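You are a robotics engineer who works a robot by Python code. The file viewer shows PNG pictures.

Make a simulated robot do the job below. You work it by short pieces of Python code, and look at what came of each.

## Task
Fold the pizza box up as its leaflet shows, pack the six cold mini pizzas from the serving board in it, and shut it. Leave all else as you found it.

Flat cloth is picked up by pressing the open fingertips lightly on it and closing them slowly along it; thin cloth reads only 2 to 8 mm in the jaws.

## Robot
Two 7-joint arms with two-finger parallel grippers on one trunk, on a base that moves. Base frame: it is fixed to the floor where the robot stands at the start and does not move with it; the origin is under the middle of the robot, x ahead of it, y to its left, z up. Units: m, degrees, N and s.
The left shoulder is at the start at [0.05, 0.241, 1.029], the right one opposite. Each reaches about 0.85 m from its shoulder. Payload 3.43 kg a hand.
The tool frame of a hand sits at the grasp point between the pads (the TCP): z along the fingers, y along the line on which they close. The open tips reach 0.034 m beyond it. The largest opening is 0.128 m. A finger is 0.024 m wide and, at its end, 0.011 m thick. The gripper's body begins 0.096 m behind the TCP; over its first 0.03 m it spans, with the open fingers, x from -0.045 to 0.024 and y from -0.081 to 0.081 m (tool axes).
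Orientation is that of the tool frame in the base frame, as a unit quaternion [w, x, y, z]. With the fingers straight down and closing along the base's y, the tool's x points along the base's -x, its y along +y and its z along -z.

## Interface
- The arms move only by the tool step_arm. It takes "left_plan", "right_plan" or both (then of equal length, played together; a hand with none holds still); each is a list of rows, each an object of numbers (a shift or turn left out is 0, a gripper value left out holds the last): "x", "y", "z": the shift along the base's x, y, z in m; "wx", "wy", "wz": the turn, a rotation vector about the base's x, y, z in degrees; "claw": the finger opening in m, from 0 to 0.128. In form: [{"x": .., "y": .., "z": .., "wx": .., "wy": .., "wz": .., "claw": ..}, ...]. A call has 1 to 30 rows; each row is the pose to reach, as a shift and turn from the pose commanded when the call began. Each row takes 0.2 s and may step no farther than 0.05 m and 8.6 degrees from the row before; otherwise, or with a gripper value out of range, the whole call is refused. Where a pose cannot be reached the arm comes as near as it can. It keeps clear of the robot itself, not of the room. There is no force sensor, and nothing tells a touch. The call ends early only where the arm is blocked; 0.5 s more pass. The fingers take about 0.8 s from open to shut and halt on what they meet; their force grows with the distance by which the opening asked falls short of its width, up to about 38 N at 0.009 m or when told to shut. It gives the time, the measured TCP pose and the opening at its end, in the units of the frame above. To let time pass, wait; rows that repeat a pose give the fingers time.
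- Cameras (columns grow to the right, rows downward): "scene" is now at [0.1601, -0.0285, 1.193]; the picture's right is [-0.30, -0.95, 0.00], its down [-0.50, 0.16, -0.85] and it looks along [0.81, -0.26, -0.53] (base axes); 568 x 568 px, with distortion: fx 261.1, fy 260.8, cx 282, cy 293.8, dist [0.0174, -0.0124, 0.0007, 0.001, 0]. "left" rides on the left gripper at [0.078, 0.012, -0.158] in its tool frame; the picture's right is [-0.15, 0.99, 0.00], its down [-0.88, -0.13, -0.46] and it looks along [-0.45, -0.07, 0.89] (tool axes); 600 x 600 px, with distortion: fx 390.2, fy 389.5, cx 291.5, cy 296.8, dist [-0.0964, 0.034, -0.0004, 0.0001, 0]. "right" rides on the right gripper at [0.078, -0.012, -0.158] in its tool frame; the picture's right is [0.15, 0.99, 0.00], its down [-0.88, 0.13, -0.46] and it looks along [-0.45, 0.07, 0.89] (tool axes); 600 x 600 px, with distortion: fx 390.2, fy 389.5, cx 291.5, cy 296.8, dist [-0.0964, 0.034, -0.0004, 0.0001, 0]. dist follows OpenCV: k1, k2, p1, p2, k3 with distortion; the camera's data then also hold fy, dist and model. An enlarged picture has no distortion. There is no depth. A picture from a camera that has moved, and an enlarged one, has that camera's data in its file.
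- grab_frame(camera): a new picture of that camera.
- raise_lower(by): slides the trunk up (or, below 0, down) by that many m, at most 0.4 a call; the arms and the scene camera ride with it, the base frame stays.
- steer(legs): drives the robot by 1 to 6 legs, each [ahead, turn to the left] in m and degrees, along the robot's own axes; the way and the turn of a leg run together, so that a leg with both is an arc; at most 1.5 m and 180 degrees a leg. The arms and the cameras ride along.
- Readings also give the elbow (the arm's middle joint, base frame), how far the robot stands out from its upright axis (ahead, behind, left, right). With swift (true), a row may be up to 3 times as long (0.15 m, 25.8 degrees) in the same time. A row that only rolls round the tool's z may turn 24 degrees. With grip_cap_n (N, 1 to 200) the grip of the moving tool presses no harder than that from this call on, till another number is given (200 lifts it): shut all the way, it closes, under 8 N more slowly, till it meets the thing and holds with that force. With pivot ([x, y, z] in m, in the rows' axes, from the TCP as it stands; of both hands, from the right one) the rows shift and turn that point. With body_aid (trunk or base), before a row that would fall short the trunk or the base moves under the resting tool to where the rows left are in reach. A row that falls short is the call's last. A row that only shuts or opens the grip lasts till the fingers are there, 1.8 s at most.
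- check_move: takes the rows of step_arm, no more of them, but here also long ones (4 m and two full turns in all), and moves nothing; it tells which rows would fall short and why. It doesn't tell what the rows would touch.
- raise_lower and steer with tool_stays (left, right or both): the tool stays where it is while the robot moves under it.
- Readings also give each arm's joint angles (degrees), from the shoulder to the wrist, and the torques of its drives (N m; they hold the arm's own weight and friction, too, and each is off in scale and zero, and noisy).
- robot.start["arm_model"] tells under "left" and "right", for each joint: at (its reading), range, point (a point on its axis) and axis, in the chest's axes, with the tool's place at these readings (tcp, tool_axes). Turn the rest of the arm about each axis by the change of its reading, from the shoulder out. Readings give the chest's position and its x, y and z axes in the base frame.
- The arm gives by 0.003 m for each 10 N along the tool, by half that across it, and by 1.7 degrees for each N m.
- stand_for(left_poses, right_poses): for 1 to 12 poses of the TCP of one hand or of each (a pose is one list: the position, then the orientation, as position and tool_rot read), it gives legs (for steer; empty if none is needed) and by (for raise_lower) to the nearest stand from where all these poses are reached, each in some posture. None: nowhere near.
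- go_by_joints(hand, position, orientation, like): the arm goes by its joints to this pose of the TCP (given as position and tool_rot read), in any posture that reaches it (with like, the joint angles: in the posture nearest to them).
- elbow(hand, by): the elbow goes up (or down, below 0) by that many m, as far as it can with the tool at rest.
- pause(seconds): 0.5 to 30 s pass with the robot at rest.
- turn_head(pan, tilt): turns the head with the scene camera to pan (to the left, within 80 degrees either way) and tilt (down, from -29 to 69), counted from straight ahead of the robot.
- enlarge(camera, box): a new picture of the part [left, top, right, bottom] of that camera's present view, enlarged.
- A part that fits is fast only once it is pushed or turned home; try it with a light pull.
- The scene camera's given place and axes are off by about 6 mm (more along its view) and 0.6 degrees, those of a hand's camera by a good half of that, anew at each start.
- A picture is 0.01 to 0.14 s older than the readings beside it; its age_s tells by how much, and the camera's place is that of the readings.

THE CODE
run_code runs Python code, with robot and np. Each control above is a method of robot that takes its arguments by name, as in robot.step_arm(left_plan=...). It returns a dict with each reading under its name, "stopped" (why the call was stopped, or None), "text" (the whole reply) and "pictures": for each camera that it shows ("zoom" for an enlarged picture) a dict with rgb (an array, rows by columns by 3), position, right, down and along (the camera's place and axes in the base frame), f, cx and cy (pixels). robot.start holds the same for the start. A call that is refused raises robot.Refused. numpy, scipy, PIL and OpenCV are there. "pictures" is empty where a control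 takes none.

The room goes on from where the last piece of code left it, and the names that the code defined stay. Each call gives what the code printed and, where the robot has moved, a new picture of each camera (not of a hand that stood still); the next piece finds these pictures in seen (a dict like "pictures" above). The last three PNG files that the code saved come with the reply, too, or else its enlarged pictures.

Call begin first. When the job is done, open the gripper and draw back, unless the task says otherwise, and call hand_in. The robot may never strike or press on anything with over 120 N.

Request:
begin()

```text
The code runs in /workdir/runs/start0.
time_s: 0.0
left_position: [0.5037, 0.0439, 1.0035]
left_tool_rot: [0.001, 0.0, 1.0, 0.0]
left_width: 0.128
left_joint angles: [111.3, 9.8, -83.4, 64.2, -74.9, 107.9, -122.0]
left_joint torques: [14.97, 0.93, 5.19, -0.97, 0.04, 0.19, -0.13]
left_elbow: [0.3363, 0.275, 1.1432]
right_position: [0.2446, -0.1836, 1.0862]
right_tool_rot: [0.002, 0.0, 1.0, -0.001]
right_width: 0.1281
right_joint angles: [129.5, 45.3, -69.5, 116.2, -38.8, 115.2, -91.4]
right_joint torques: [8.42, -2.95, 3.44, -4.23, -0.04, -0.14, 0.06]
right_elbow: [0.2243, -0.4483, 1.181]
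trunk travel left (down, up): [-0.2, 0.201]
robot x, y, heading: [-0.0036, 0.0034, -0.1]
stands out: [0.551, 0.28, 0.34, 0.515]
chest position: [-0.0004, -0.0008, 1.0293]
chest axes: [[1.0, 0.0, 0.0], [0.0, 1.0, 0.0], [0.0, 0.0, 1.0]]
head pan, tilt: [-17.5, 32.0]
at 0 s; pictures: scene, right, left
```

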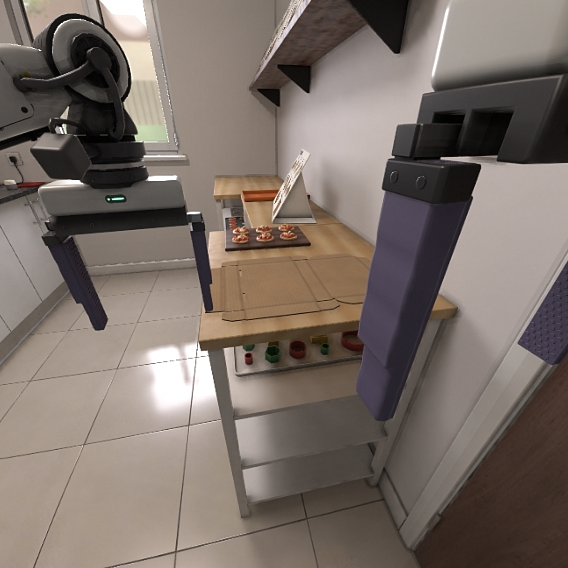

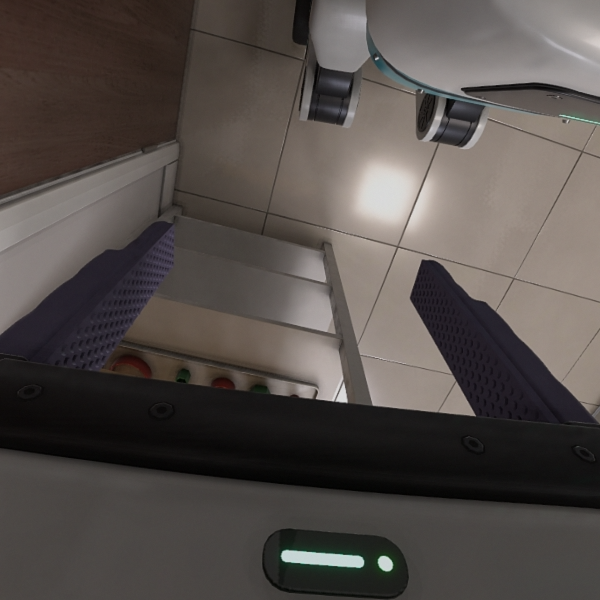

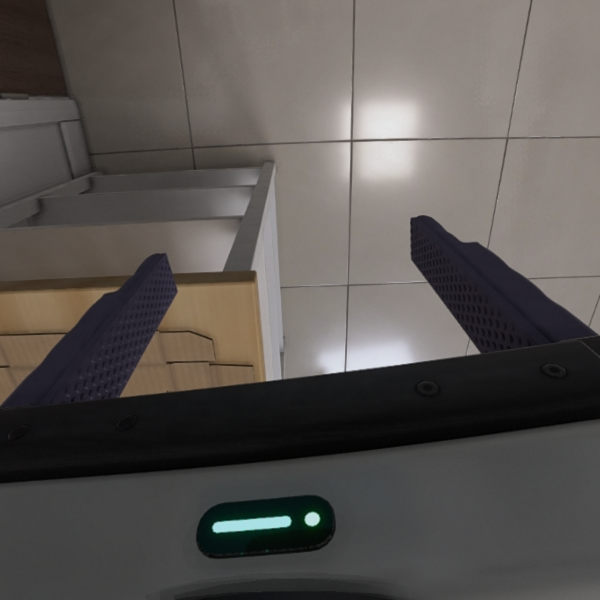

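```python
print(robot.start.keys())
print(robot.start['arm_model'])
from PIL import Image
r=robot.enlarge(camera='scene',box=[190,130,390,330])
Image.fromarray(r['pictures']['zoom']['rgb']).save('a.png')
print({k:v for k,v in r['pictures']['zoom'].items() if k!='rgb'}, r['pictures']['zoom']['rgb'].shape)
r=robot.enlarge(camera='scene',box=[250,140,340,230])
Image.fromarray(r['pictures']['zoom']['rgb']).save('b.png')
print({k:v for k,v in robot.start['pictures']['scene'].items() if k!='rgb'})
```

```text
dict_keys(['stopped', 'text', 'time_s', 'left_position', 'left_tool_rot', 'left_width', 'left_joint angles', 'left_joint torques', 'left_elbow', 'right_position', 'right_tool_rot', 'right_width', 'right_joint angles', 'right_joint torques', 'right_elbow', 'trunk travel left (down, up)', 'robot x, y, heading', 'stands out', 'chest position', 'chest axes', 'head pan, tilt', 'pictures', 'arm_model'])
{'left': {'at': [111.26, 9.82, -83.4, 64.2, -74.86, 107.9, -121.96], 'range': [[-66.0, 170.0], [-23.0, 147.0], [-147.0, 147.0], [2.0, 144.0], [-164.0, 164.0], [-115.0, 115.0], [-172.0, 172.0]], 'point': [[0.05, 0.1768, 0.0], [0.05, 0.2412, 0.0], [0.1354, 0.257, 0.0332], [0.337, 0.2745, 0.1141], [0.4009, 0.2086, 0.1486], [0.5038, 0.0439, 0.2113], [0.5038, 0.0439, 0.1563]], 'axis': [[0.0, -1.0, 0.0], [-0.3626, 0.0, 0.9319], [-0.9183, -0.1706, -0.3573], [0.3785, -0.1133, -0.9186], [-0.5043, 0.807, -0.3073], [0.8481, 0.5299, -0.0003], [0.0002, 0.0001, 1.0]], 'slides': [False, False, False, False, False, False, False], 'tcp': [0.5037, 0.0439, -0.0247], 'tool_axes': [[-1.0, -0.0006, 0.0002], [-0.0006, 1.0, -0.0001], [-0.0002, -0.0001, -1.0]]}, 'right': {'at': [129.45, 45.28, -69.53, 116.21, -38.77, 115.16, -91.4], 'range': [[-66.0, 170.0], [-23.0, 147.0], [-147.0, 147.0], [2.0, 144.0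], [-164.0, 164.0], [-115.0, 115.0], [-172.0, 172.0]], 'point': [[0.05, -0.1767, 0.0], [0.05, -0.2411, 0.0], [0.1005, -0.3072, 0.0416], [0.2243, -0.4482, 0.1525], [0.2387, -0.3682, 0.2073], [0.2432, -0.1836, 0.2939], [0.2433, -0.1836, 0.2389]], 'axis': [[0.0, -1.0, 0.0], [0.6354, 0.0, -0.7722], [0.5433, -0.7105, 0.4471], [-0.7871, -0.246, 0.5656], [0.0218, 0.9053, 0.4242], [-0.9997, 0.025, -0.0019], [0.0019, -0.0011, -1.0]], 'slides': [False, False, False, False, False, False, False], 'tcp': [0.2436, -0.1838, 0.0579], 'tool_axes': [[-1.0, 0.0006, -0.0019], [0.0006, 1.0, -0.0011], [0.0019, -0.0011, -1.0]]}}
{'position': array([ 0.1601, -0.0285,  1.193 ]), 'right': array([-0.3012, -0.9536,  0.    ]), 'down': array([-0.5047,  0.1594, -0.8485]), 'along': array([ 0.8091, -0.2556, -0.5292]), 'f': 743.0, 'cx': 261.6, 'cy': 464.9, 'age_s': 0.037} (568, 568, 3)
{'position': array([ 0.1601, -0.0285,  1.193 ]), 'right': array([-0.3012, -0.9536,  0.    ]), 'down': array([-0.5047,  0.1594, -0.8485]), 'along': array([ 0.8091, -0.2556, -0.5292]), 'f': 261.1, 'cx': 282.0, 'cy': 293.8, 'fy': 260.8, 'dist': array([ 0.0174, -0.0124,  0.0007,  0.001 ,  0.    ]), 'model': 'radial', 'age_s': 0.037}
at 0 s; pictures: a.png, b.png
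```

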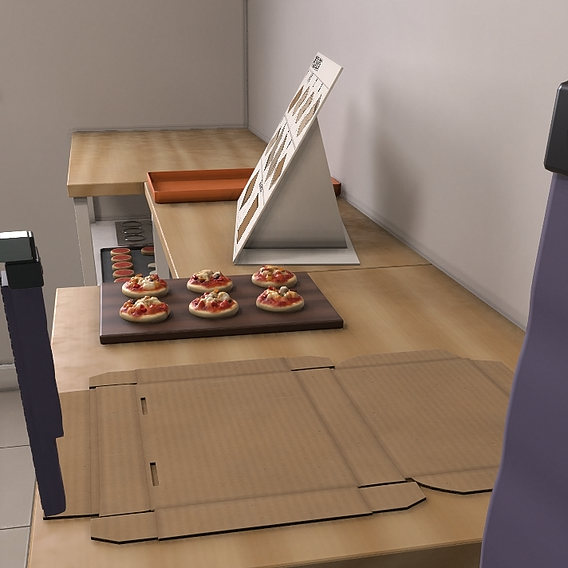

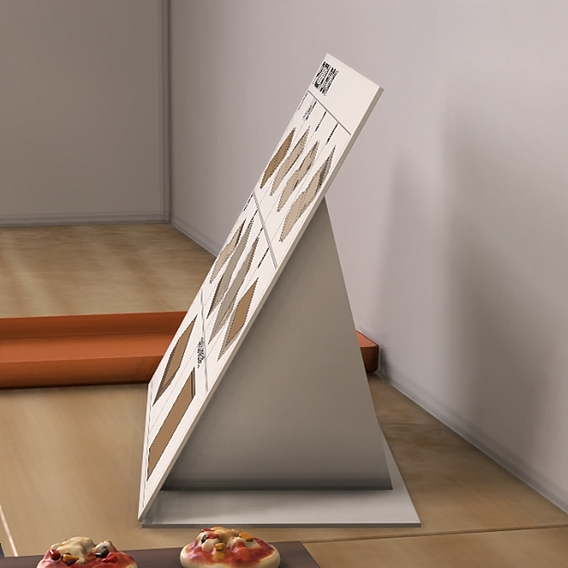

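```python
import cv2
from scipy.spatial.transform import Rotation as Rot
def sv(p,name): Image.fromarray(p['rgb'] if isinstance(p,dict) else p).save(name)
ims=[]
for pan,tilt in [(70,30),(30,30),(0,60)]:
    r=robot.turn_head(pan=pan,tilt=tilt)
    p=r['pictures'].get('scene') or robot.grab_frame(camera='scene')['pictures']['scene']
    ims.append(p); sv(p,f'h{pan}.png')
print(r['text'])
```

```text
time_s: 4.8
left_position: [0.5038, 0.0439, 1.0034]
left_tool_rot: [0.001, 0.0, 1.0, 0.0]
left_width: 0.128
left_joint angles: [111.3, 9.8, -83.4, 64.2, -74.9, 107.9, -122.0]
left_joint torques: [15.07, 1.06, 5.3, -1.06, 0.05, 0.15, -0.15]
left_elbow: [0.3363, 0.275, 1.1432]
right_position: [0.2446, -0.1836, 1.0862]
right_tool_rot: [0.002, 0.0, 1.0, -0.001]
right_width: 0.1281
right_joint angles: [129.5, 45.3, -69.5, 116.2, -38.8, 115.2, -91.4]
right_joint torques: [8.48, -2.73, 3.42, -3.8, -0.03, -0.14, 0.04]
right_elbow: [0.2243, -0.4483, 1.181]
trunk travel left (down, up): [-0.2, 0.201]
robot x, y, heading: [-0.0036, 0.0034, -0.1]
stands out: [0.551, 0.28, 0.34, 0.515]
chest position: [-0.0004, -0.0008, 1.0294]
chest axes: [[1.0, 0.0, 0.0], [0.0, 1.0, 0.0], [0.0, 0.0, 1.0]]
head pan, tilt: [0.0, 60.1]
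at 5 s; pictures: scene, h70.png, h30.png, h0.png
```

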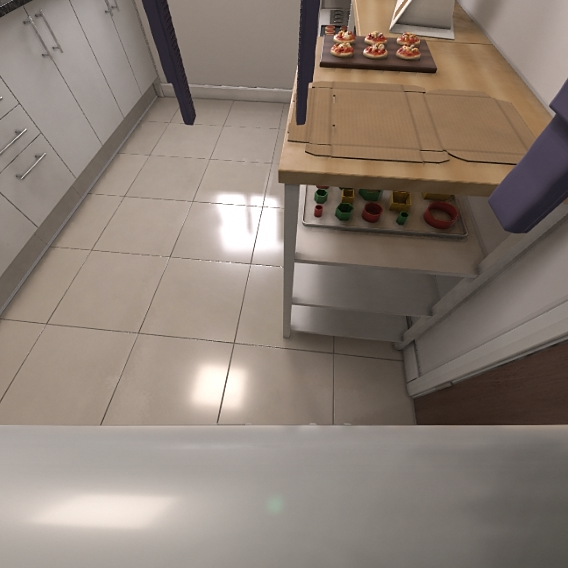

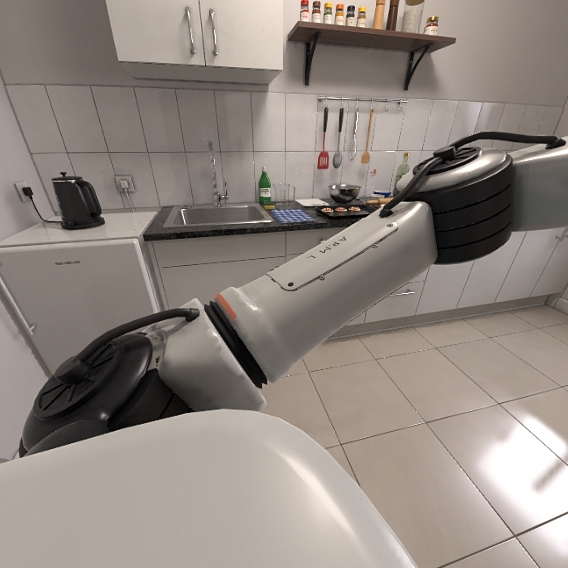

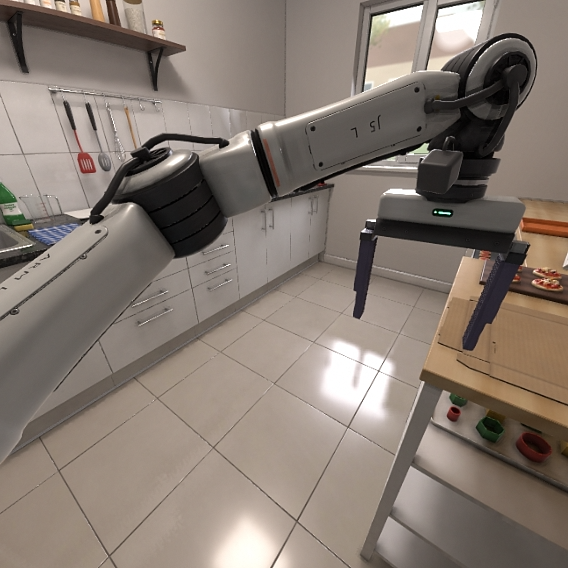

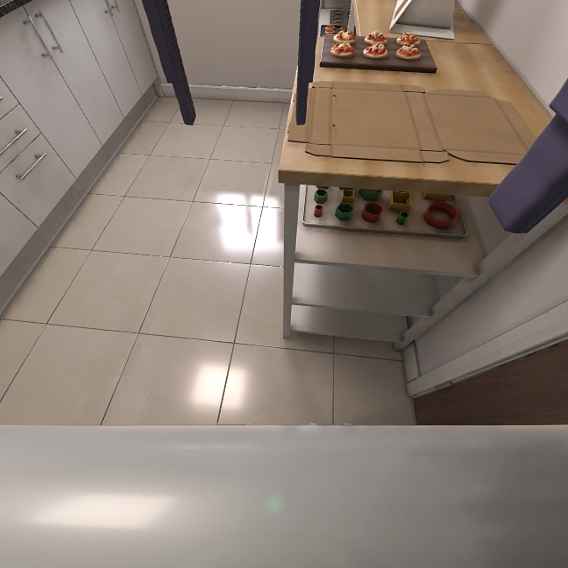

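```python
def Kof(p): return np.array([[p['f'],0,p['cx']],[0,p.get('fy',p['f']),p['cy']],[0,0,1.]])
def Dof(p): return np.array(p.get('dist',np.zeros(5)),float)
def Rof(p): return np.stack([p['right'],p['down'],p['along']],1).astype(float)
def ray(p,u,v):
    x=cv2.undistortPointsIter(np.array([[[u,v]]],float),Kof(p),Dof(p),None,None,(3,50,1e-9))[0,0]
    d=Rof(p)@np.array([x[0],x[1],1.]); return np.array(p['position'],float),d/np.linalg.norm(d)
def onz(p,u,v,z):
    o,d=ray(p,u,v); return o+d*(z-o[2])/d[2]
def onplane(p,u,v,n,c):
    o,d=ray(p,u,v); n=np.array(n,float); return o+d*((np.array(c)-o)@n)/(d@n)
def proj(p,X):
    X=np.atleast_2d(np.array(X,float)); c=(X-p['position'])@Rof(p)
    return cv2.projectPoints(c,np.zeros(3),np.zeros(3),Kof(p),Dof(p))[0][:,0]
def tri(obs):
    A=np.zeros((3,3));b=np.zeros(3)
    for p,u,v in obs:
        o,d=ray(p,u,v);M=np.eye(3)-np.outer(d,d);A+=M;b+=M@o
    X=np.linalg.solve(A,b)
    return X,[np.round(proj(p,X)[0]-[u,v],1) for p,u,v in obs]
np.set_printoptions(precision=4,suppress=True)
p=ims[2]
print({k:v for k,v in p.items() if k!='rgb'})
print('leg foot',onz(p,287,337,0),'back leg',onz(p,400,349,0))
print('cabinet',onz(p,0,318,0),onz(p,158,96,0),'wall',onz(p,280,101,0))
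s0=robot.start['pictures']
print(tri([(p,278,170),(s0['left'],256,271),(s0['scene'],199,341)]))
for z in (0.8,0.85,0.9): print(z,onz(p,278,170,z),onz(p,308,152,z),onz(p,312,83,z),onz(p,320,66,z),onz(p,436,71,z))
```

```text
{'position': array([0.1395, 0.0001, 1.1519]), 'right': array([ 0.0008, -1.    ,  0.    ]), 'down': array([-0.8665, -0.0007, -0.4992]), 'along': array([ 0.4992,  0.0004, -0.8665]), 'f': 261.1, 'cx': 282.0, 'cy': 293.8, 'fy': 260.8, 'dist': array([ 0.0174, -0.0124,  0.0007,  0.001 ,  0.    ]), 'model': 'radial', 'age_s': 0.031}
leg foot [ 0.5713 -0.0227  0.    ] back leg [ 0.5155 -0.5326  0.    ]
cabinet [0.6682 1.3639 0.    ] [2.857  1.1182 0.    ] wall [2.7643 0.0211 0.    ]
(array([0.5462, 0.0076, 0.8697]), [array([-0.1,  0.3]), array([-0.3,  0.1]), array([-0.1, -0.2])])
0.8 [0.6475 0.0092 0.8   ] [ 0.7116 -0.0579  0.8   ] [ 1.0452 -0.0852  0.8   ] [ 1.159  -0.1163  0.8   ] [ 1.1256 -0.4663  0.8   ]
0.85 [0.5753 0.0079 0.85  ] [ 0.6303 -0.0496  0.85  ] [ 0.9165 -0.0731  0.85  ] [ 1.0142 -0.0998  0.85  ] [ 0.9855 -0.4     0.85  ]
0.9 [0.5032 0.0066 0.9   ] [ 0.5491 -0.0414  0.9   ] [ 0.7878 -0.061   0.9   ] [ 0.8693 -0.0832  0.9   ] [ 0.8454 -0.3337  0.9   ]
at 5 s; pictures: none, as the robot has not moved
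```

```python
r=robot.raise_lower(by=0.15)
r=robot.steer(legs=[[0,38],[1.05,0],[0,-134]])
print(r['text'])
r=robot.turn_head(pan=15,tilt=35)
```

```text
time_s: 20.1
left_position: [0.8115, 0.1384, 1.1533]
left_tool_rot: [0.0, 0.745, 0.667, 0.0]
left_width: 0.128
left_joint angles: [111.5, 9.7, -83.5, 63.9, -74.7, 108.0, -122.1]
left_joint torques: [15.55, 1.44, 5.41, -0.75, 0.14, 0.18, -0.11]
left_elbow: [1.0595, 0.2813, 1.2943]
right_position: [0.6156, 0.4225, 1.2354]
right_tool_rot: [0.0, 0.746, 0.666, -0.002]
right_width: 0.1281
right_joint angles: [129.5, 45.2, -69.3, 116.0, -38.7, 115.4, -91.3]
right_joint torques: [8.82, -3.16, 3.04, -3.97, -0.01, -0.11, 0.02]
right_elbow: [0.3559, 0.4737, 1.3289]
trunk travel left (down, up): [-0.348, 0.053]
robot x, y, heading: [0.8249, 0.6455, -96.6]
stands out: [0.551, 0.28, 0.34, 0.515]
chest position: [0.8257, 0.6454, 1.1773]
chest axes: [[-0.1127, -0.9936, 0.0], [0.9936, -0.1127, -0.0001], [0.0001, 0.0, 1.0]]
head pan, tilt: [0.0, 60.1]
at 21 s; pictures: scene, right, left
```

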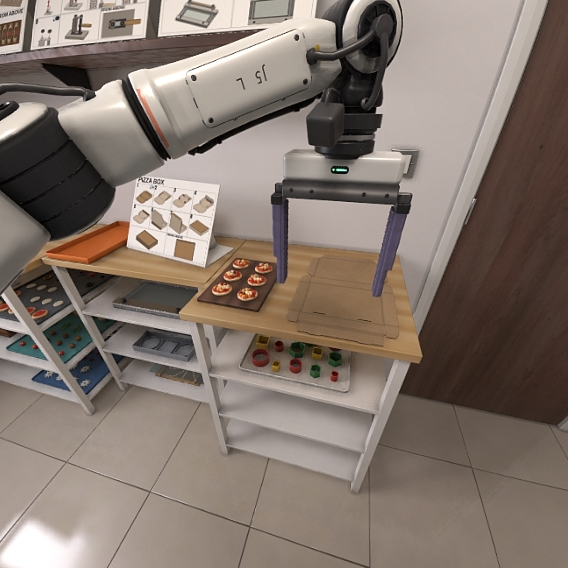

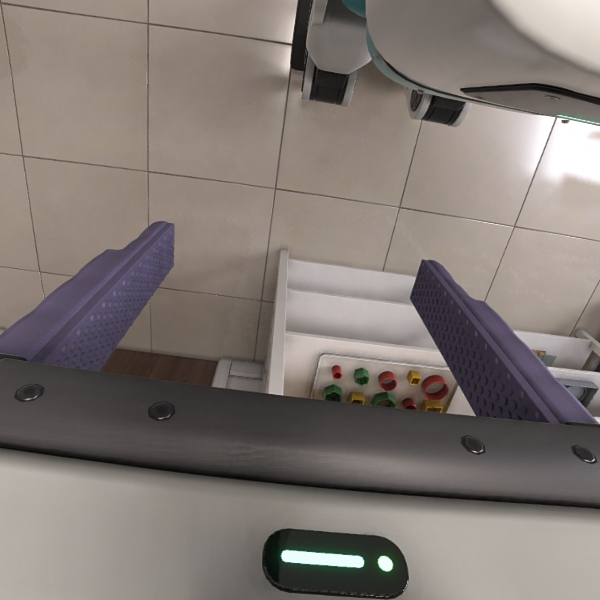

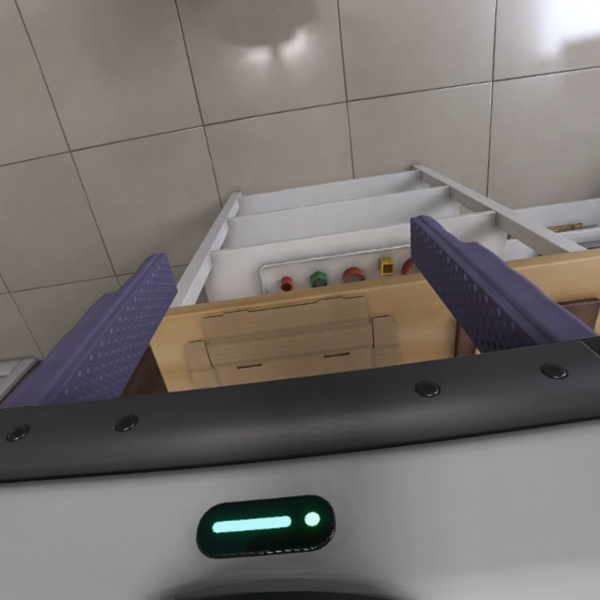

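```python
def zoom(cam,box,name=None):
    p=robot.enlarge(camera=cam,box=[int(b) for b in box])['pictures']['zoom']
    if name: sv(p,name)
    return p
zoom('scene',[120,168,226,274],'a.png')
zoom('scene',[180,200,430,450],'b.png');
```

```text
at 21 s; pictures: a.png, b.png
```

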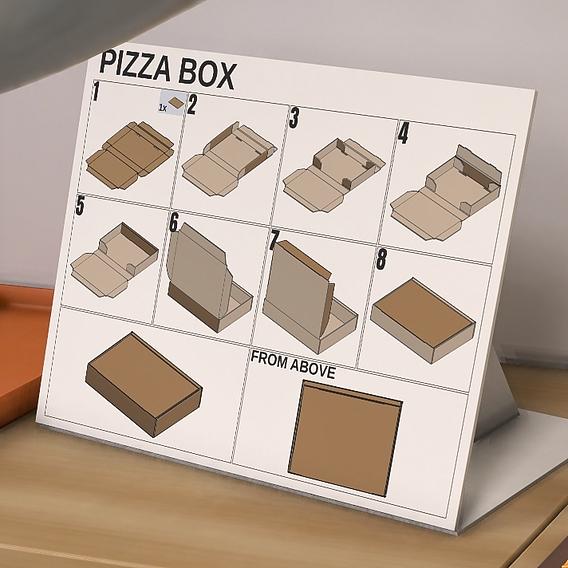

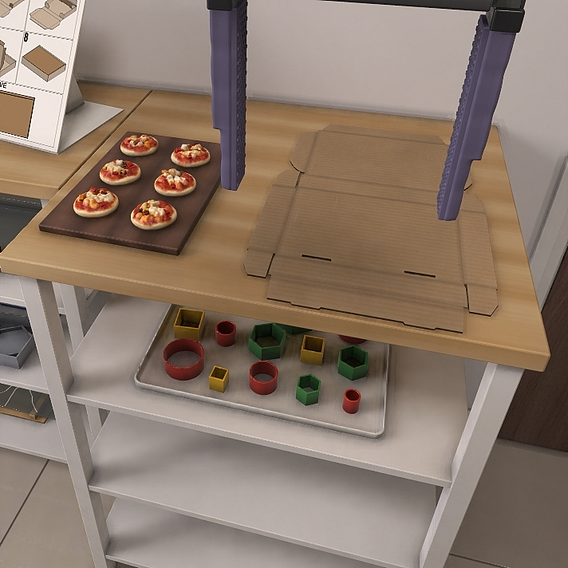

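```python
zoom('scene',[132,180,176,224],'a.png')
zoom('scene',[172,186,218,232],'b.png')
zoom('scene',[148,206,194,252],'c.png');
```

```text
at 21 s; pictures: a.png, b.png, c.png
```

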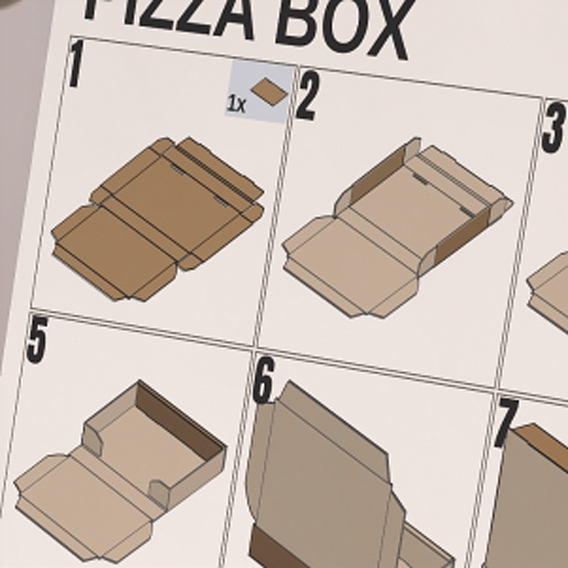

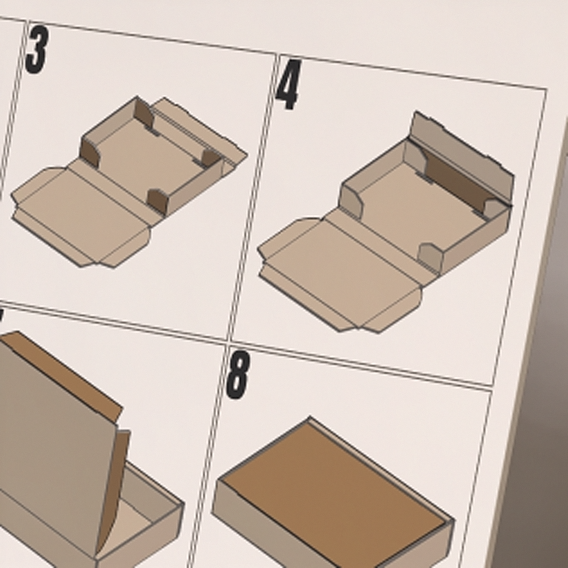

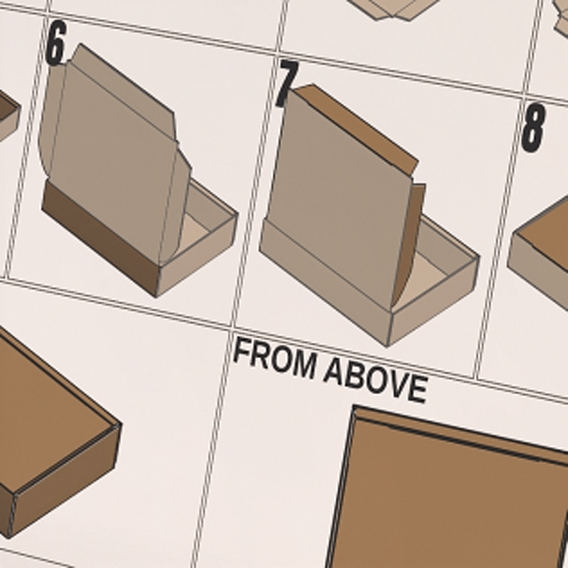

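```python
S={}   # last readings
CMD={} # commanded poses in base frame
def q2R(q): return Rot.from_quat([q[1],q[2],q[3],q[0]])
def R2q(R):
    q=R.as_quat(); return [float(q[3]),float(q[0]),float(q[1]),float(q[2])]
def upd(r,sync=()):
    for k,v in r.items():
        if k not in('pictures',): S[k]=v
    for h in sync: CMD[h]=(np.array(S[h+'_position'],float),q2R(S[h+'_tool_rot']))
    return r
upd(robot.pause(seconds=0.5),('left','right'))
WO=np.array([S['robot x, y, heading'][0],S['robot x, y, heading'][1],0]); WR=Rot.from_euler('z',-96.5,degrees=True)
def w2b(p): return WO+WR.apply(np.array(p,float))
def b2w(p): return WR.inv().apply(np.array(p,float)-WO)
def cur(h): return b2w(CMD[h][0]), WR.inv()*CMD[h][1]
def meas(h): return b2w(S[h+'_position']), WR.inv()*q2R(S[h+'_tool_rot'])
def ori(z,y):
    z=np.array(z,float);z/=np.linalg.norm(z);y=np.array(y,float);y-=z*(y@z);y/=np.linalg.norm(y)
    return Rot.from_matrix(np.stack([np.cross(y,z),y,z],1))
def rx(a): return Rot.from_euler('x',a,degrees=True)
def ry(a): return Rot.from_euler('y',a,degrees=True)
def rz(a): return Rot.from_euler('z',a,degrees=True)
DOWN=ori([0,0,-1],[0,1,0])
def mkrow(h,p,R,c=None):
    P0,R0=CMD[h]; d=w2b(p)-P0; w=((WR*R)*R0.inv()).as_rotvec(degrees=True)
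    row=dict(x=float(d[0]),y=float(d[1]),z=float(d[2]),wx=float(w[0]),wy=float(w[1]),wz=float(w[2]))
    if c is not None: row['claw']=float(c)
    return row
def interp(a,b,t):
    return a[0]+(b[0]-a[0])*t, Rot.from_rotvec((b[1]*a[1].inv()).as_rotvec()*t)*a[1]
def stat(hs=('left','right')):
    for h in hs:
        p,R=meas(h); pc,Rc=cur(h); M=R.as_matrix()
        print(h,'p',p,'err mm',np.round((p-pc)*1000,1),'rot err',np.round((R*Rc.inv()).as_rotvec(degrees=True),1),'z',np.round(M[:,2],2),'y',np.round(M[:,1],2),'w',S[h+'_width'],'q',S[h+'_joint angles'])
class Stop(Exception): pass
LAST={}
def go(left=None,right=None,step=0.03,ang=7.,**kw):
    """left/right: lists of waypoints (p,R[,claw]) in W; None entries hold; equal length if both"""
    W={h:(w if isinstance(w,list) else [w]) for h,w in (('left',left),('right',right)) if w is not None}
    n=max(len(w) for w in W.values()); seq={h:[] for h in W}; prev={h:cur(h) for h in W}
    for i in range(n):
        tg={};m=1
        for h in W:
            w=W[h][i] if i<len(W[h]) and W[h][i] is not None else (None,None)
            p=prev[h][0] if w[0] is None else np.array(w[0],float); R=prev[h][1] if w[1] is None else w[1]
            tg[h]=(p,R,w[2] if len(w)>2 else None)
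            m=max(m,int(np.ceil(np.linalg.norm(p-prev[h][0])/step-1e-6)),int(np.ceil(np.degrees((R*prev[h][1].inv()).magnitude())/ang-1e-6)))
        for h in W:
            for k in range(1,m+1): seq[h].append(interp(prev[h],tg[h],k/m)+(tg[h][2],))
            prev[h]=tg[h][:2]
    N=len(next(iter(seq.values()))); i=0
    while i<N:
        j=min(N,i+24)
        args={h+'_plan':[mkrow(h,*s) for s in seq[h][i:j]] for h in W}
        r=robot.step_arm(**args,**kw); upd(r); LAST.update(r['pictures'])
        for h in W: CMD[h]=(w2b(seq[h][j-1][0]),WR*seq[h][j-1][1])
        if r['stopped'] or 'short' in r['text']:
            print(r['text']); upd(r,tuple(W)); raise Stop(r['stopped'])
        i=j
    return r
def chk(h,wps):
    r=robot.check_move(**{h+'_plan':[mkrow(h,np.array(w[0],float),w[1]) for w in wps]}); return r['text']
stat()
r=go(left=([0.28,0.26,1.2],DOWN))
print(r['text']); stat()
print('wheels',b2w(onz(seen['right'],325,103,0.03)),b2w(onz(seen['right'],440,125,0.03)), 'leg',b2w(onz(seen['right'],284,250,0)))
```

```text
left p [0.5054 0.0439 1.1535] err mm [0. 0. 0.] rot err [0. 0. 0.] z [ 0.  0. -1.] y [-0.  1.  0.] w 0.128 q [111.5, 9.7, -83.5, 63.9, -74.7, 108.0, -122.1]
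right p [ 0.2453 -0.1828  1.2354] err mm [0. 0. 0.] rot err [0. 0. 0.] z [ 0. -0. -1.] y [-0.  1. -0.] w 0.1281 q [129.5, 45.2, -69.3, 116.0, -38.7, 115.4, -91.3]
time_s: 24.5
left_position: [1.0534, 0.3383, 1.1971]
left_tool_rot: [0.0, 0.745, 0.667, -0.002]
left_width: 0.128
left_joint angles: [136.2, 61.4, -87.3, 119.0, -46.7, 114.3, -112.0]
left_joint torques: [6.7, -4.87, 4.11, -3.31, 0.19, 0.26, -0.1]
left_elbow: [1.3101, 0.4257, 1.3008]
right_position: [0.6154, 0.4224, 1.2354]
right_tool_rot: [0.0, 0.746, 0.666, -0.001]
right_width: 0.1281
right_joint angles: [129.5, 45.2, -69.3, 115.9, -38.7, 115.4, -91.3]
right_joint torques: [9.05, -3.02, 3.39, -3.5, -0.04, -0.09, 0.1]
right_elbow: [0.3559, 0.4737, 1.3289]
left joints allow a turn about the tool's z of: [60.0, -290.0]
trunk travel left (down, up): [-0.348, 0.053]
robot x, y, heading: [0.8249, 0.6455, -96.6]
stands out: [0.323, 0.28, 0.565, 0.515]
chest position: [0.8256, 0.6452, 1.1772]
chest axes: [[-0.1129, -0.9936, -0.0002], [0.9936, -0.1129, 0.0001], [-0.0001, -0.0002, 1.0]]
head pan, tilt: [15.1, 34.9]
left p [0.2794 0.2618 1.1971] err mm [-0.6  1.8 -2.9] rot err [-0.2 -0.2  0.2] z [ 0. -0. -1.] y [-0.  1. -0.] w 0.128 q [136.2, 61.4, -87.3, 119.0, -46.7, 114.3, -112.0]
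right p [ 0.2454 -0.1829  1.2354] err mm [ 0.1 -0.1  0. ] rot err [0.1 0.1 0. ] z [ 0. -0. -1.] y [-0.  1. -0.] w 0.1281 q [129.5, 45.2, -69.3, 115.9, -38.7, 115.4, -91.3]
wheels [ 0.1583 -0.0913  0.03  ] [0.1622 0.2941 0.03  ] leg [ 0.6849 -0.15    0.    ]
at 24 s; pictures: scene, left
```

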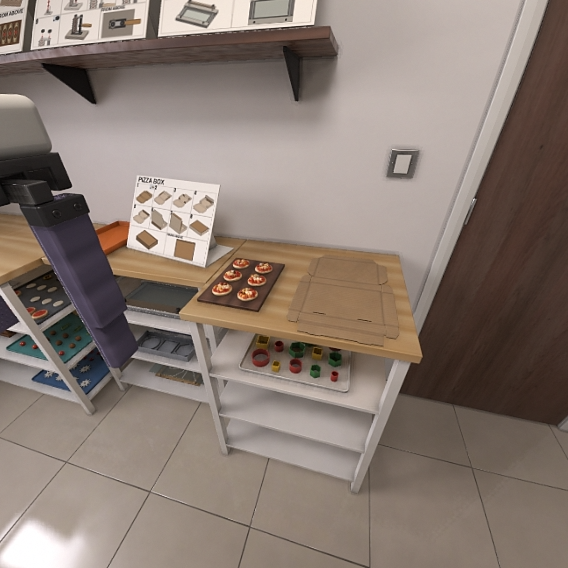

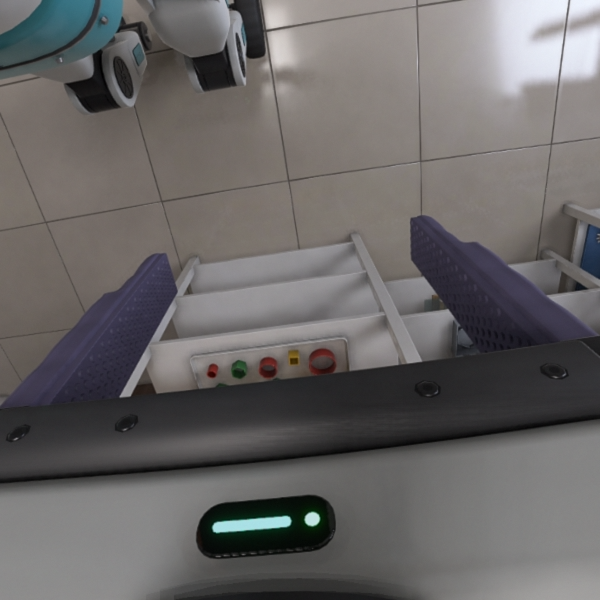

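```python
P_far=seen['scene']
print(b2w(onz(P_far,421,357,0.87)),b2w(onz(P_far,181,313,0.87)),b2w(onz(P_far,399,255,0.87)))
r=upd(robot.steer(legs=[[0.30,0]]),('left','right'))
print(r['text'])
r=upd(robot.turn_head(pan=0,tilt=48))
```

```text
[ 0.6425 -0.1768  0.87  ] [0.6397 0.449  0.87  ] [ 1.1834 -0.1768  0.87  ]
time_s: 26.8
left_position: [1.0186, 0.0384, 1.1973]
left_tool_rot: [0.0, 0.746, 0.666, 0.0]
left_width: 0.128
left_joint angles: [136.2, 61.1, -87.4, 118.8, -46.7, 114.4, -111.9]
left_joint torques: [6.7, -4.16, 4.02, -3.23, 0.07, 0.19, -0.15]
left_elbow: [1.2726, 0.1223, 1.296]
right_position: [0.5805, 0.1255, 1.2363]
right_tool_rot: [0.0, 0.747, 0.665, -0.002]
right_width: 0.1281
right_joint angles: [129.5, 45.2, -69.3, 115.9, -38.7, 115.4, -91.3]
right_joint torques: [8.88, -2.72, 3.27, -3.87, -0.03, -0.11, 0.05]
right_elbow: [0.3227, 0.1723, 1.3295]
trunk travel left (down, up): [-0.348, 0.053]
robot x, y, heading: [0.7907, 0.347, -96.6]
stands out: [0.324, 0.28, 0.565, 0.515]
chest position: [0.7925, 0.346, 1.1763]
chest axes: [[-0.1144, -0.9934, -0.0004], [0.9934, -0.1144, 0.0], [0.0, -0.0004, 1.0]]
head pan, tilt: [15.1, 34.9]
at 28 s; pictures: scene, right, left
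```

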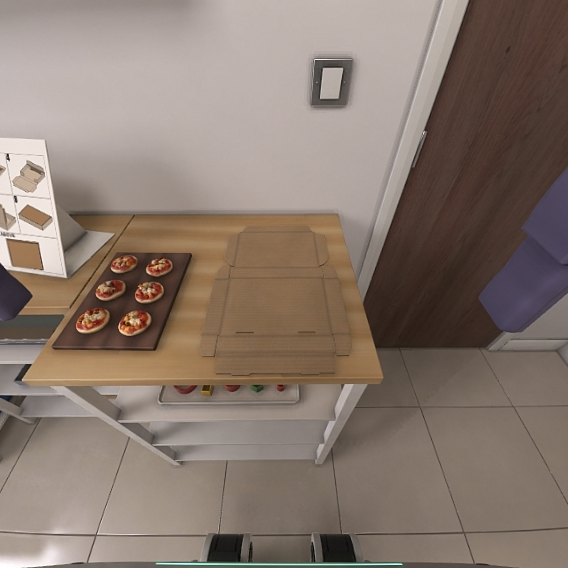

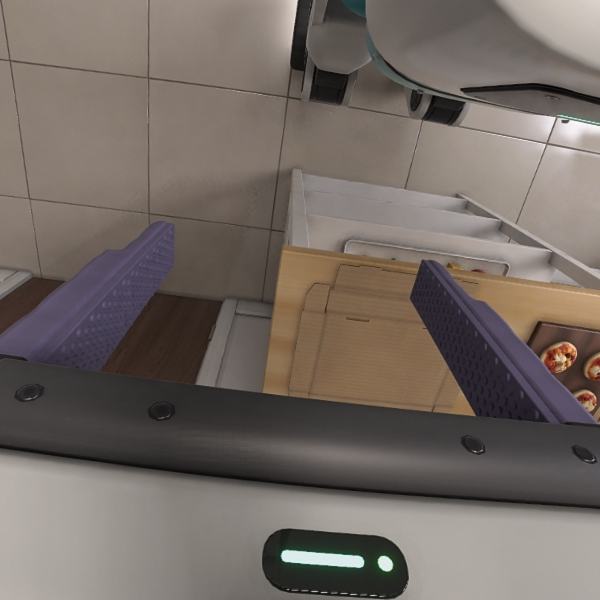

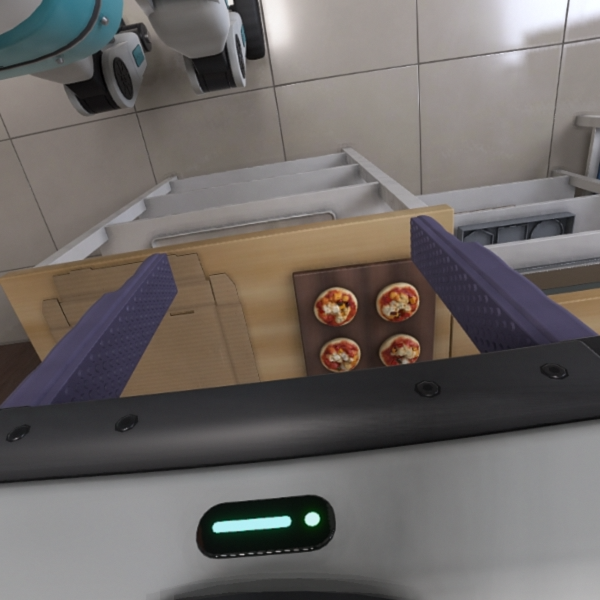

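```python
WO=np.array([0.7907,0.347,0]); 
def pw(p,X): return proj(p,w2b(X))
def oz(p,u,v,z): return b2w(onz(p,u,v,z))
def triw(obs):
    X,e=tri(obs); return b2w(X),e
def ortho(p,x0,x1,y0,y1,z,res=0.0005,grid=0.02,name=None):
    xs=np.arange(x1,x0,-res);ys=np.arange(y1,y0,-res)
    X,Y=np.meshgrid(xs,ys,indexing='ij')
    P=w2b(np.stack([X.ravel(),Y.ravel(),np.full(X.size,z)],1))
    c=(P-p['position'])@Rof(p); x=c[:,0]/c[:,2];y=c[:,1]/c[:,2];k=Dof(p);r2=x*x+y*y
    f=1+k[0]*r2+k[1]*r2*r2
    xd=x*f+2*k[2]*x*y+k[3]*(r2+2*x*x); yd=y*f+k[2]*(r2+2*y*y)+2*k[3]*x*y
    K=Kof(p);u=(K[0,0]*xd+K[0,2]).reshape(X.shape).astype('f4');v=(K[1,1]*yd+K[1,2]).reshape(X.shape).astype('f4')
    im=cv2.remap(np.ascontiguousarray(p['rgb']),u,v,cv2.INTER_CUBIC)
    if grid:
        for g in np.arange(np.ceil(x0/grid)*grid,x1,grid):
            i=int(round((x1-g)/res)); cv2.line(im,(0,i),(8,i),(0,255,255),1); cv2.putText(im,'%d'%round(g*1000),(10,i+4),0,0.38,(0,0,255),1)
            for g2 in np.arange(np.ceil(y0/grid)*grid,y1,grid):
                j=int(round((y1-g2)/res)); cv2.circle(im,(j,i),1,(0,0,255),-1)
        for g in np.arange(np.ceil(y0/grid)*grid,y1,grid):
            j=int(round((y1-g)/res)); cv2.line(im,(j,0),(j,8),(0,255,255),1); cv2.putText(im,'%d'%round(g*1000),(j-12,20),0,0.38,(0,0,255),1)
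    if name: sv(im,name)
    return im
sc=seen['scene'];L=seen['left'];Rr=seen['right']
print(triw([(sc,383,377),(Rr,282,249),(P_far,421,357)]))
print(triw([(sc,23,379),(L,453,209),(P_far,181,313)]))
z=zoom('scene',[185,210,365,390],'a.png')
ortho(z,0.33,0.87,-0.19,0.18,0.873,name='b.png');
```

```text
(array([ 0.3628, -0.1833,  0.8531]), [array([-1.,  0.]), array([-1.7, -1.8]), array([-0.5, -1.1])])
(array([0.3554, 0.4641, 0.8594]), [array([3.8, 0.2]), array([ 1.3, -2.3]), array([-0.6, -1.4])])
at 28 s; pictures: a.png, b.png
```

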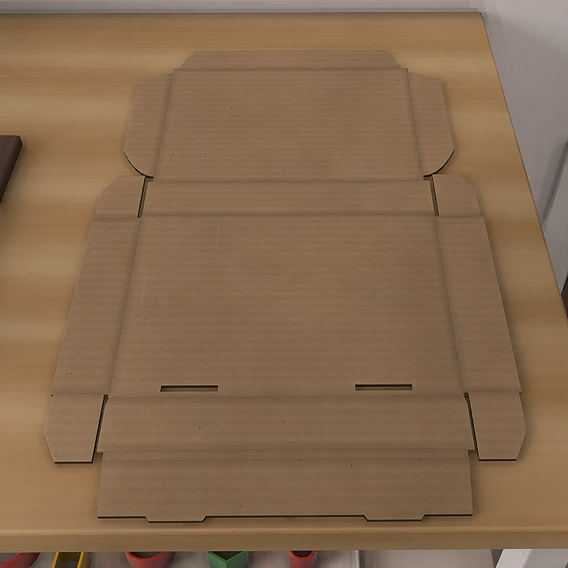

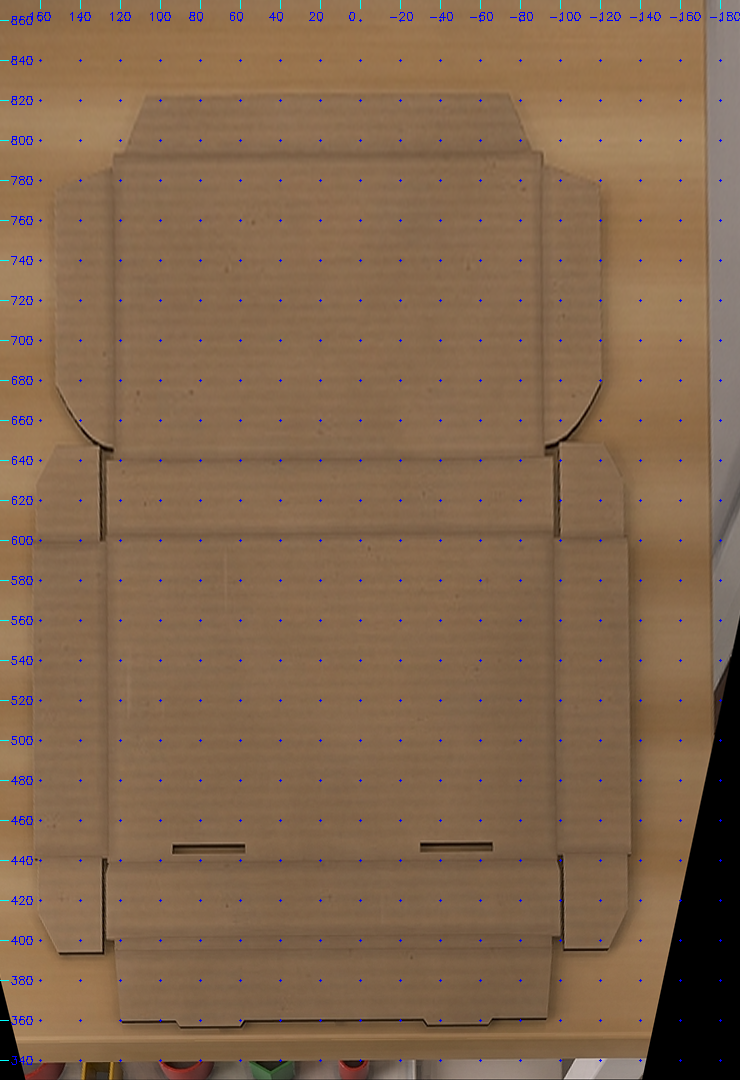

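```python
Z0=z
views=[]
for i,(p,R) in enumerate([([0.42,-0.10,1.02],DOWN),([0.42,0.06,1.02],DOWN),([0.55,0.0,1.02],ry(-15)*DOWN)]):
    r=go(right=(p,R),step=0.04); upd(robot.pause(seconds=0.5)); stat(['right'])
    v=robot.grab_frame(camera='right')['pictures']['right']; views.append(v); sv(v,f'v{i}.png')
```

```text
right p [ 0.4225 -0.1004  1.0205] err mm [ 2.5 -0.4  0.5] rot err [-0.2 -0.2 -0.1] z [ 0. -0. -1.] y [ 0.  1. -0.] w 0.1281 q [107.7, 30.5, -96.7, 104.7, -74.8, 88.5, -106.9]
right p [0.4218 0.0591 1.0189] err mm [ 1.8 -0.9 -1.1] rot err [ 0.   0.  -0.1] z [ 0.  0. -1.] y [0. 1. 0.] w 0.1281 q [106.1, 2.2, -94.8, 83.3, -73.7, 87.9, -99.9]
right p [0.552  0.0005 1.0184] err mm [ 2.   0.5 -1.6] rot err [0.1 0.1 0.1] z [ 0.26  0.   -0.97] y [-0.  1.  0.] w 0.1281 q [106.2, 8.1, -100.4, 75.6, -86.1, 80.4, -113.0]
at 34 s; pictures: scene, right, v0.png, v1.png, v2.png
```

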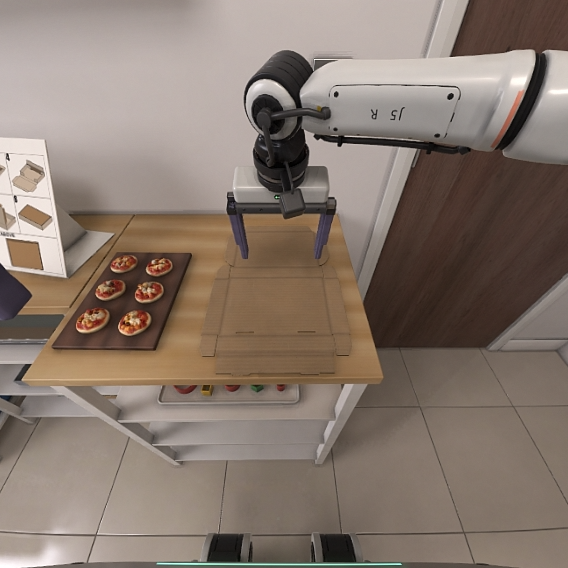

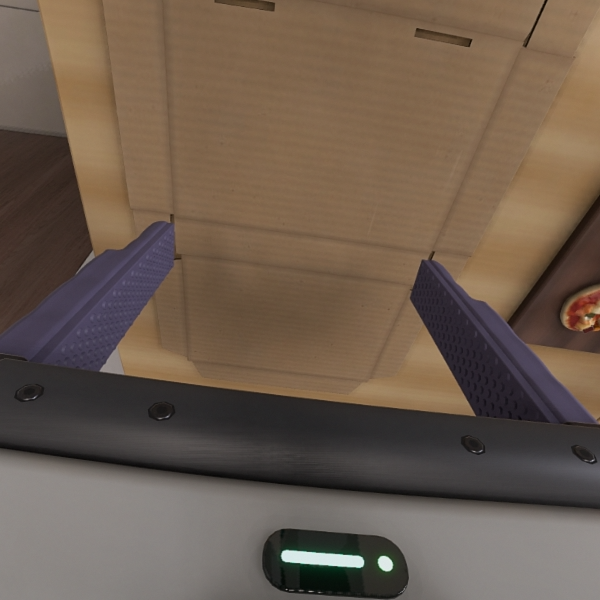

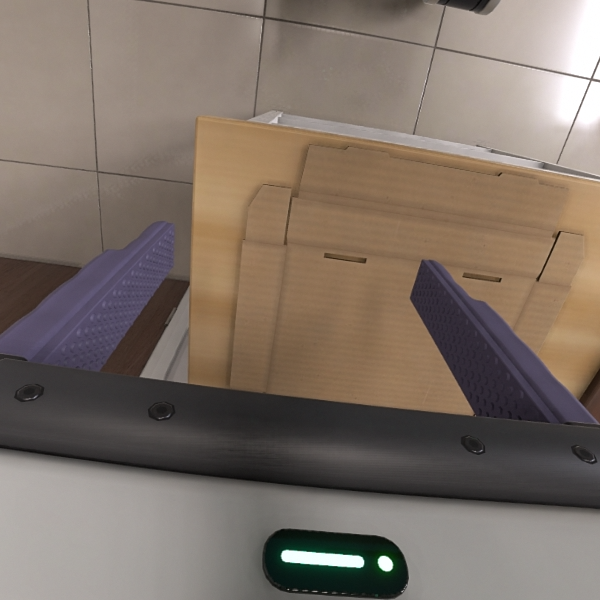

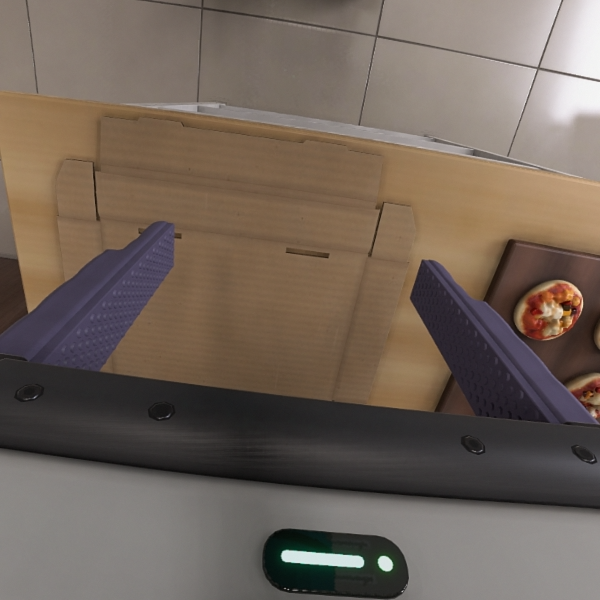

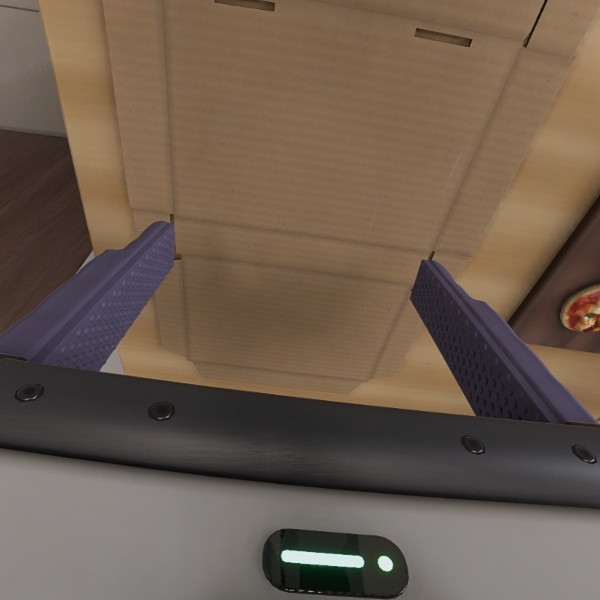

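```python
print(triw([(views[0],482,277.5),(views[1],307.5,253),(views[2],443.5,38)]))
print(triw([(views[0],482,277.5),(views[1],307.5,253),(views[2],443.5,38),(Z0,189,389)]))
print(triw([(views[0],345,258),(views[2],245,3),(Z0,383.5,387)]))
print(triw([(views[0],560,231),(views[1],384,202),(Z0,92,461)]))
print(triw([(views[0],264,184),(views[1],64,159),(Z0,517,458)]))
go(right=([0.42,-0.02,1.08],DOWN,0.0),step=0.04)
go(right=(None,None,0.0)); stat(['right'])
s=robot.grab_frame(camera='scene')['pictures']['scene']
u,v=pw(s,[0.42,-0.02,1.09])[0]
zoom('scene',[u-60,v-60,u+60,v+60],'a.png');
```

```text
(array([0.4587, 0.0772, 0.8666]), [array([-0.6,  0.4]), array([ 0.1, -0. ]), array([ 0.8, -0.7])])
(array([0.4595, 0.0793, 0.8586]), [array([-2.6, -2.2]), array([ 2. , -2.2]), array([ 0. , -0.6]), array([-1.2, -6.4])])
(array([ 0.4604, -0.0482,  0.8563]), [array([-2.1, -2.4]), array([ 0.4, -0.6]), array([-2.9, -3.4])])
(array([0.4063, 0.1342, 0.858 ]), [array([-2.6, -2. ]), array([ 1.7, -2. ]), array([-1.3, -5.6])])
(array([ 0.4069, -0.1268,  0.86  ]), [array([-3.4, -1.7]), array([ 1.6, -2.4]), array([-3.5, -4.8])])
right p [ 0.4207 -0.02    1.0812] err mm [ 0.7 -0.   1.2] rot err [-0.1  0.1  0.2] z [-0. -0. -1.] y [-0.  1. -0.] w 0.0002 q [111.9, 16.0, -91.4, 91.7, -68.7, 94.0, -104.0]
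at 36 s; pictures: scene, right, a.png
```

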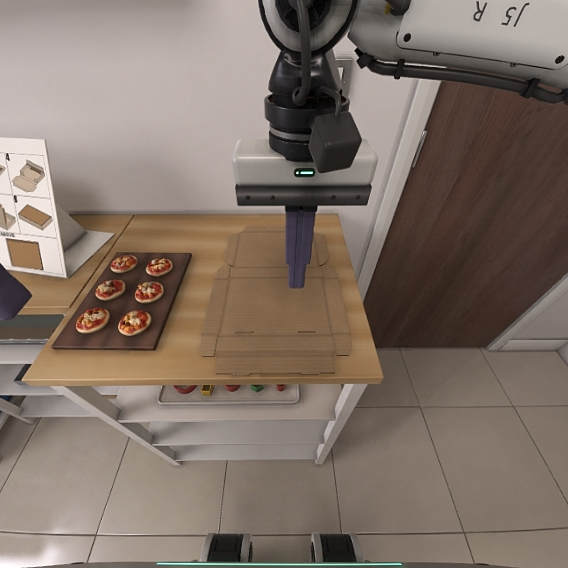

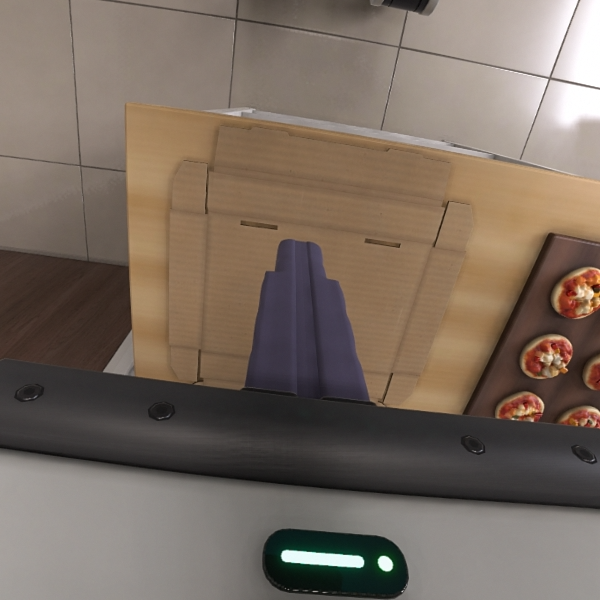

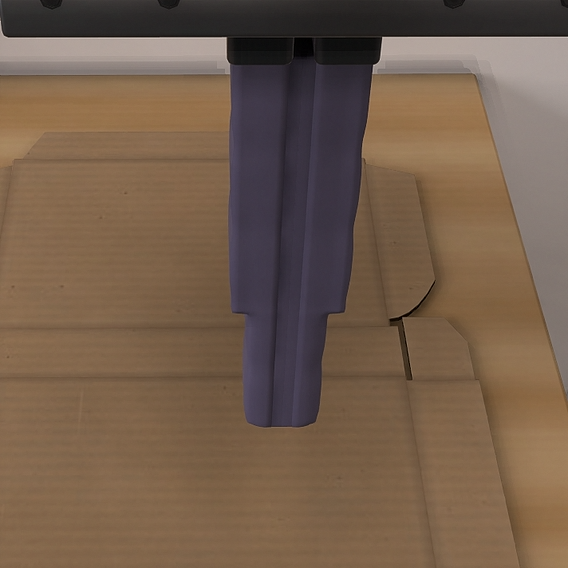

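```python
AM=robot.start['arm_model']
def fk(h,q):
    m=AM[h]; R=Rot.identity(); t=np.zeros(3); pts=[];axs=[]
    for i in range(7):
        p=R.apply(m['point'][i])+t; a=R.apply(m['axis'][i]); a/=np.linalg.norm(a); pts.append(p);axs.append(a)
        Ri=Rot.from_rotvec(a*np.radians(q[i]-m['at'][i])); t=Ri.apply(t-p)+p; R=Ri*R
    tcp=R.apply(m['tcp'])+t; Rt=R*Rot.from_matrix(np.array(m['tool_axes']).T)
    return tcp,Rt,np.array(pts),np.array(axs)
def jac(h,q=None):
    tcp,Rt,pts,axs=fk(h,S[h+'_joint angles'] if q is None else q)
    tip=tcp+Rt.apply([0,0,0.03])
    return np.cross(axs,tip-pts).T
def force(h,t0):
    return -np.linalg.lstsq(jac(h).T,np.array(S[h+'_joint torques'])-t0,rcond=None)[0]
go(right=([0.53,-0.02,0.92],DOWN),step=0.03)
go(right=([0.53,-0.02,0.912],DOWN),step=0.004)
t0=np.array(S['right_joint torques'])
for zt in np.arange(0.876,0.859,-0.0015):
    go(right=([0.53,-0.02,zt+0.034],DOWN))
    e=(meas('right')[0]-cur('right')[0])*1000; F=force('right',t0)
    print(round(zt,4),np.round(e,1),np.round(F,1),S['time_s'])
    if F[2]>8: break
```

```text
0.876 [ 1.9 -0.8 -0.2] [ 0.1 -0.  -0.5] 38.8
0.8745 [2.3 1.1 0.3] [-0.4  0.1 -0.1] 39.1
0.873 [2.2 0.5 0.8] [ 0.2 -0.1  0.1] 39.7
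0.8715 [2.1 1.  1.1] [-0.6 -0.2 -0.3] 40.0
0.87 [ 0.6  0.2 -0.2] [ 0.7  1.4 -1.2] 40.5
0.8685 [ 1.3 -0.3  1.1] [ 0.3  0.2 -0.5] 41.0
0.867 [-0.   0.7 -0.2] [ 0.1  0.3 -0.4] 41.6
0.8655 [-0.3  0.1 -0.2] [ 0.2  0.  -0.3] 42.1
0.864 [ 0.3  0.4 -0.3] [ 0.3  0.1 -0.6] 42.7
0.8625 [ 1.1 -0.2  0.1] [ 0.4 -0.3  0.4] 43.3
0.861 [ 1.  -0.2  1.6] [0.4 1.7 3. ] 43.6
0.8595 [ 1.1 -0.2  3. ] [-2.   0.3  5.2] 44.1
at 44 s; pictures: scene, right
```

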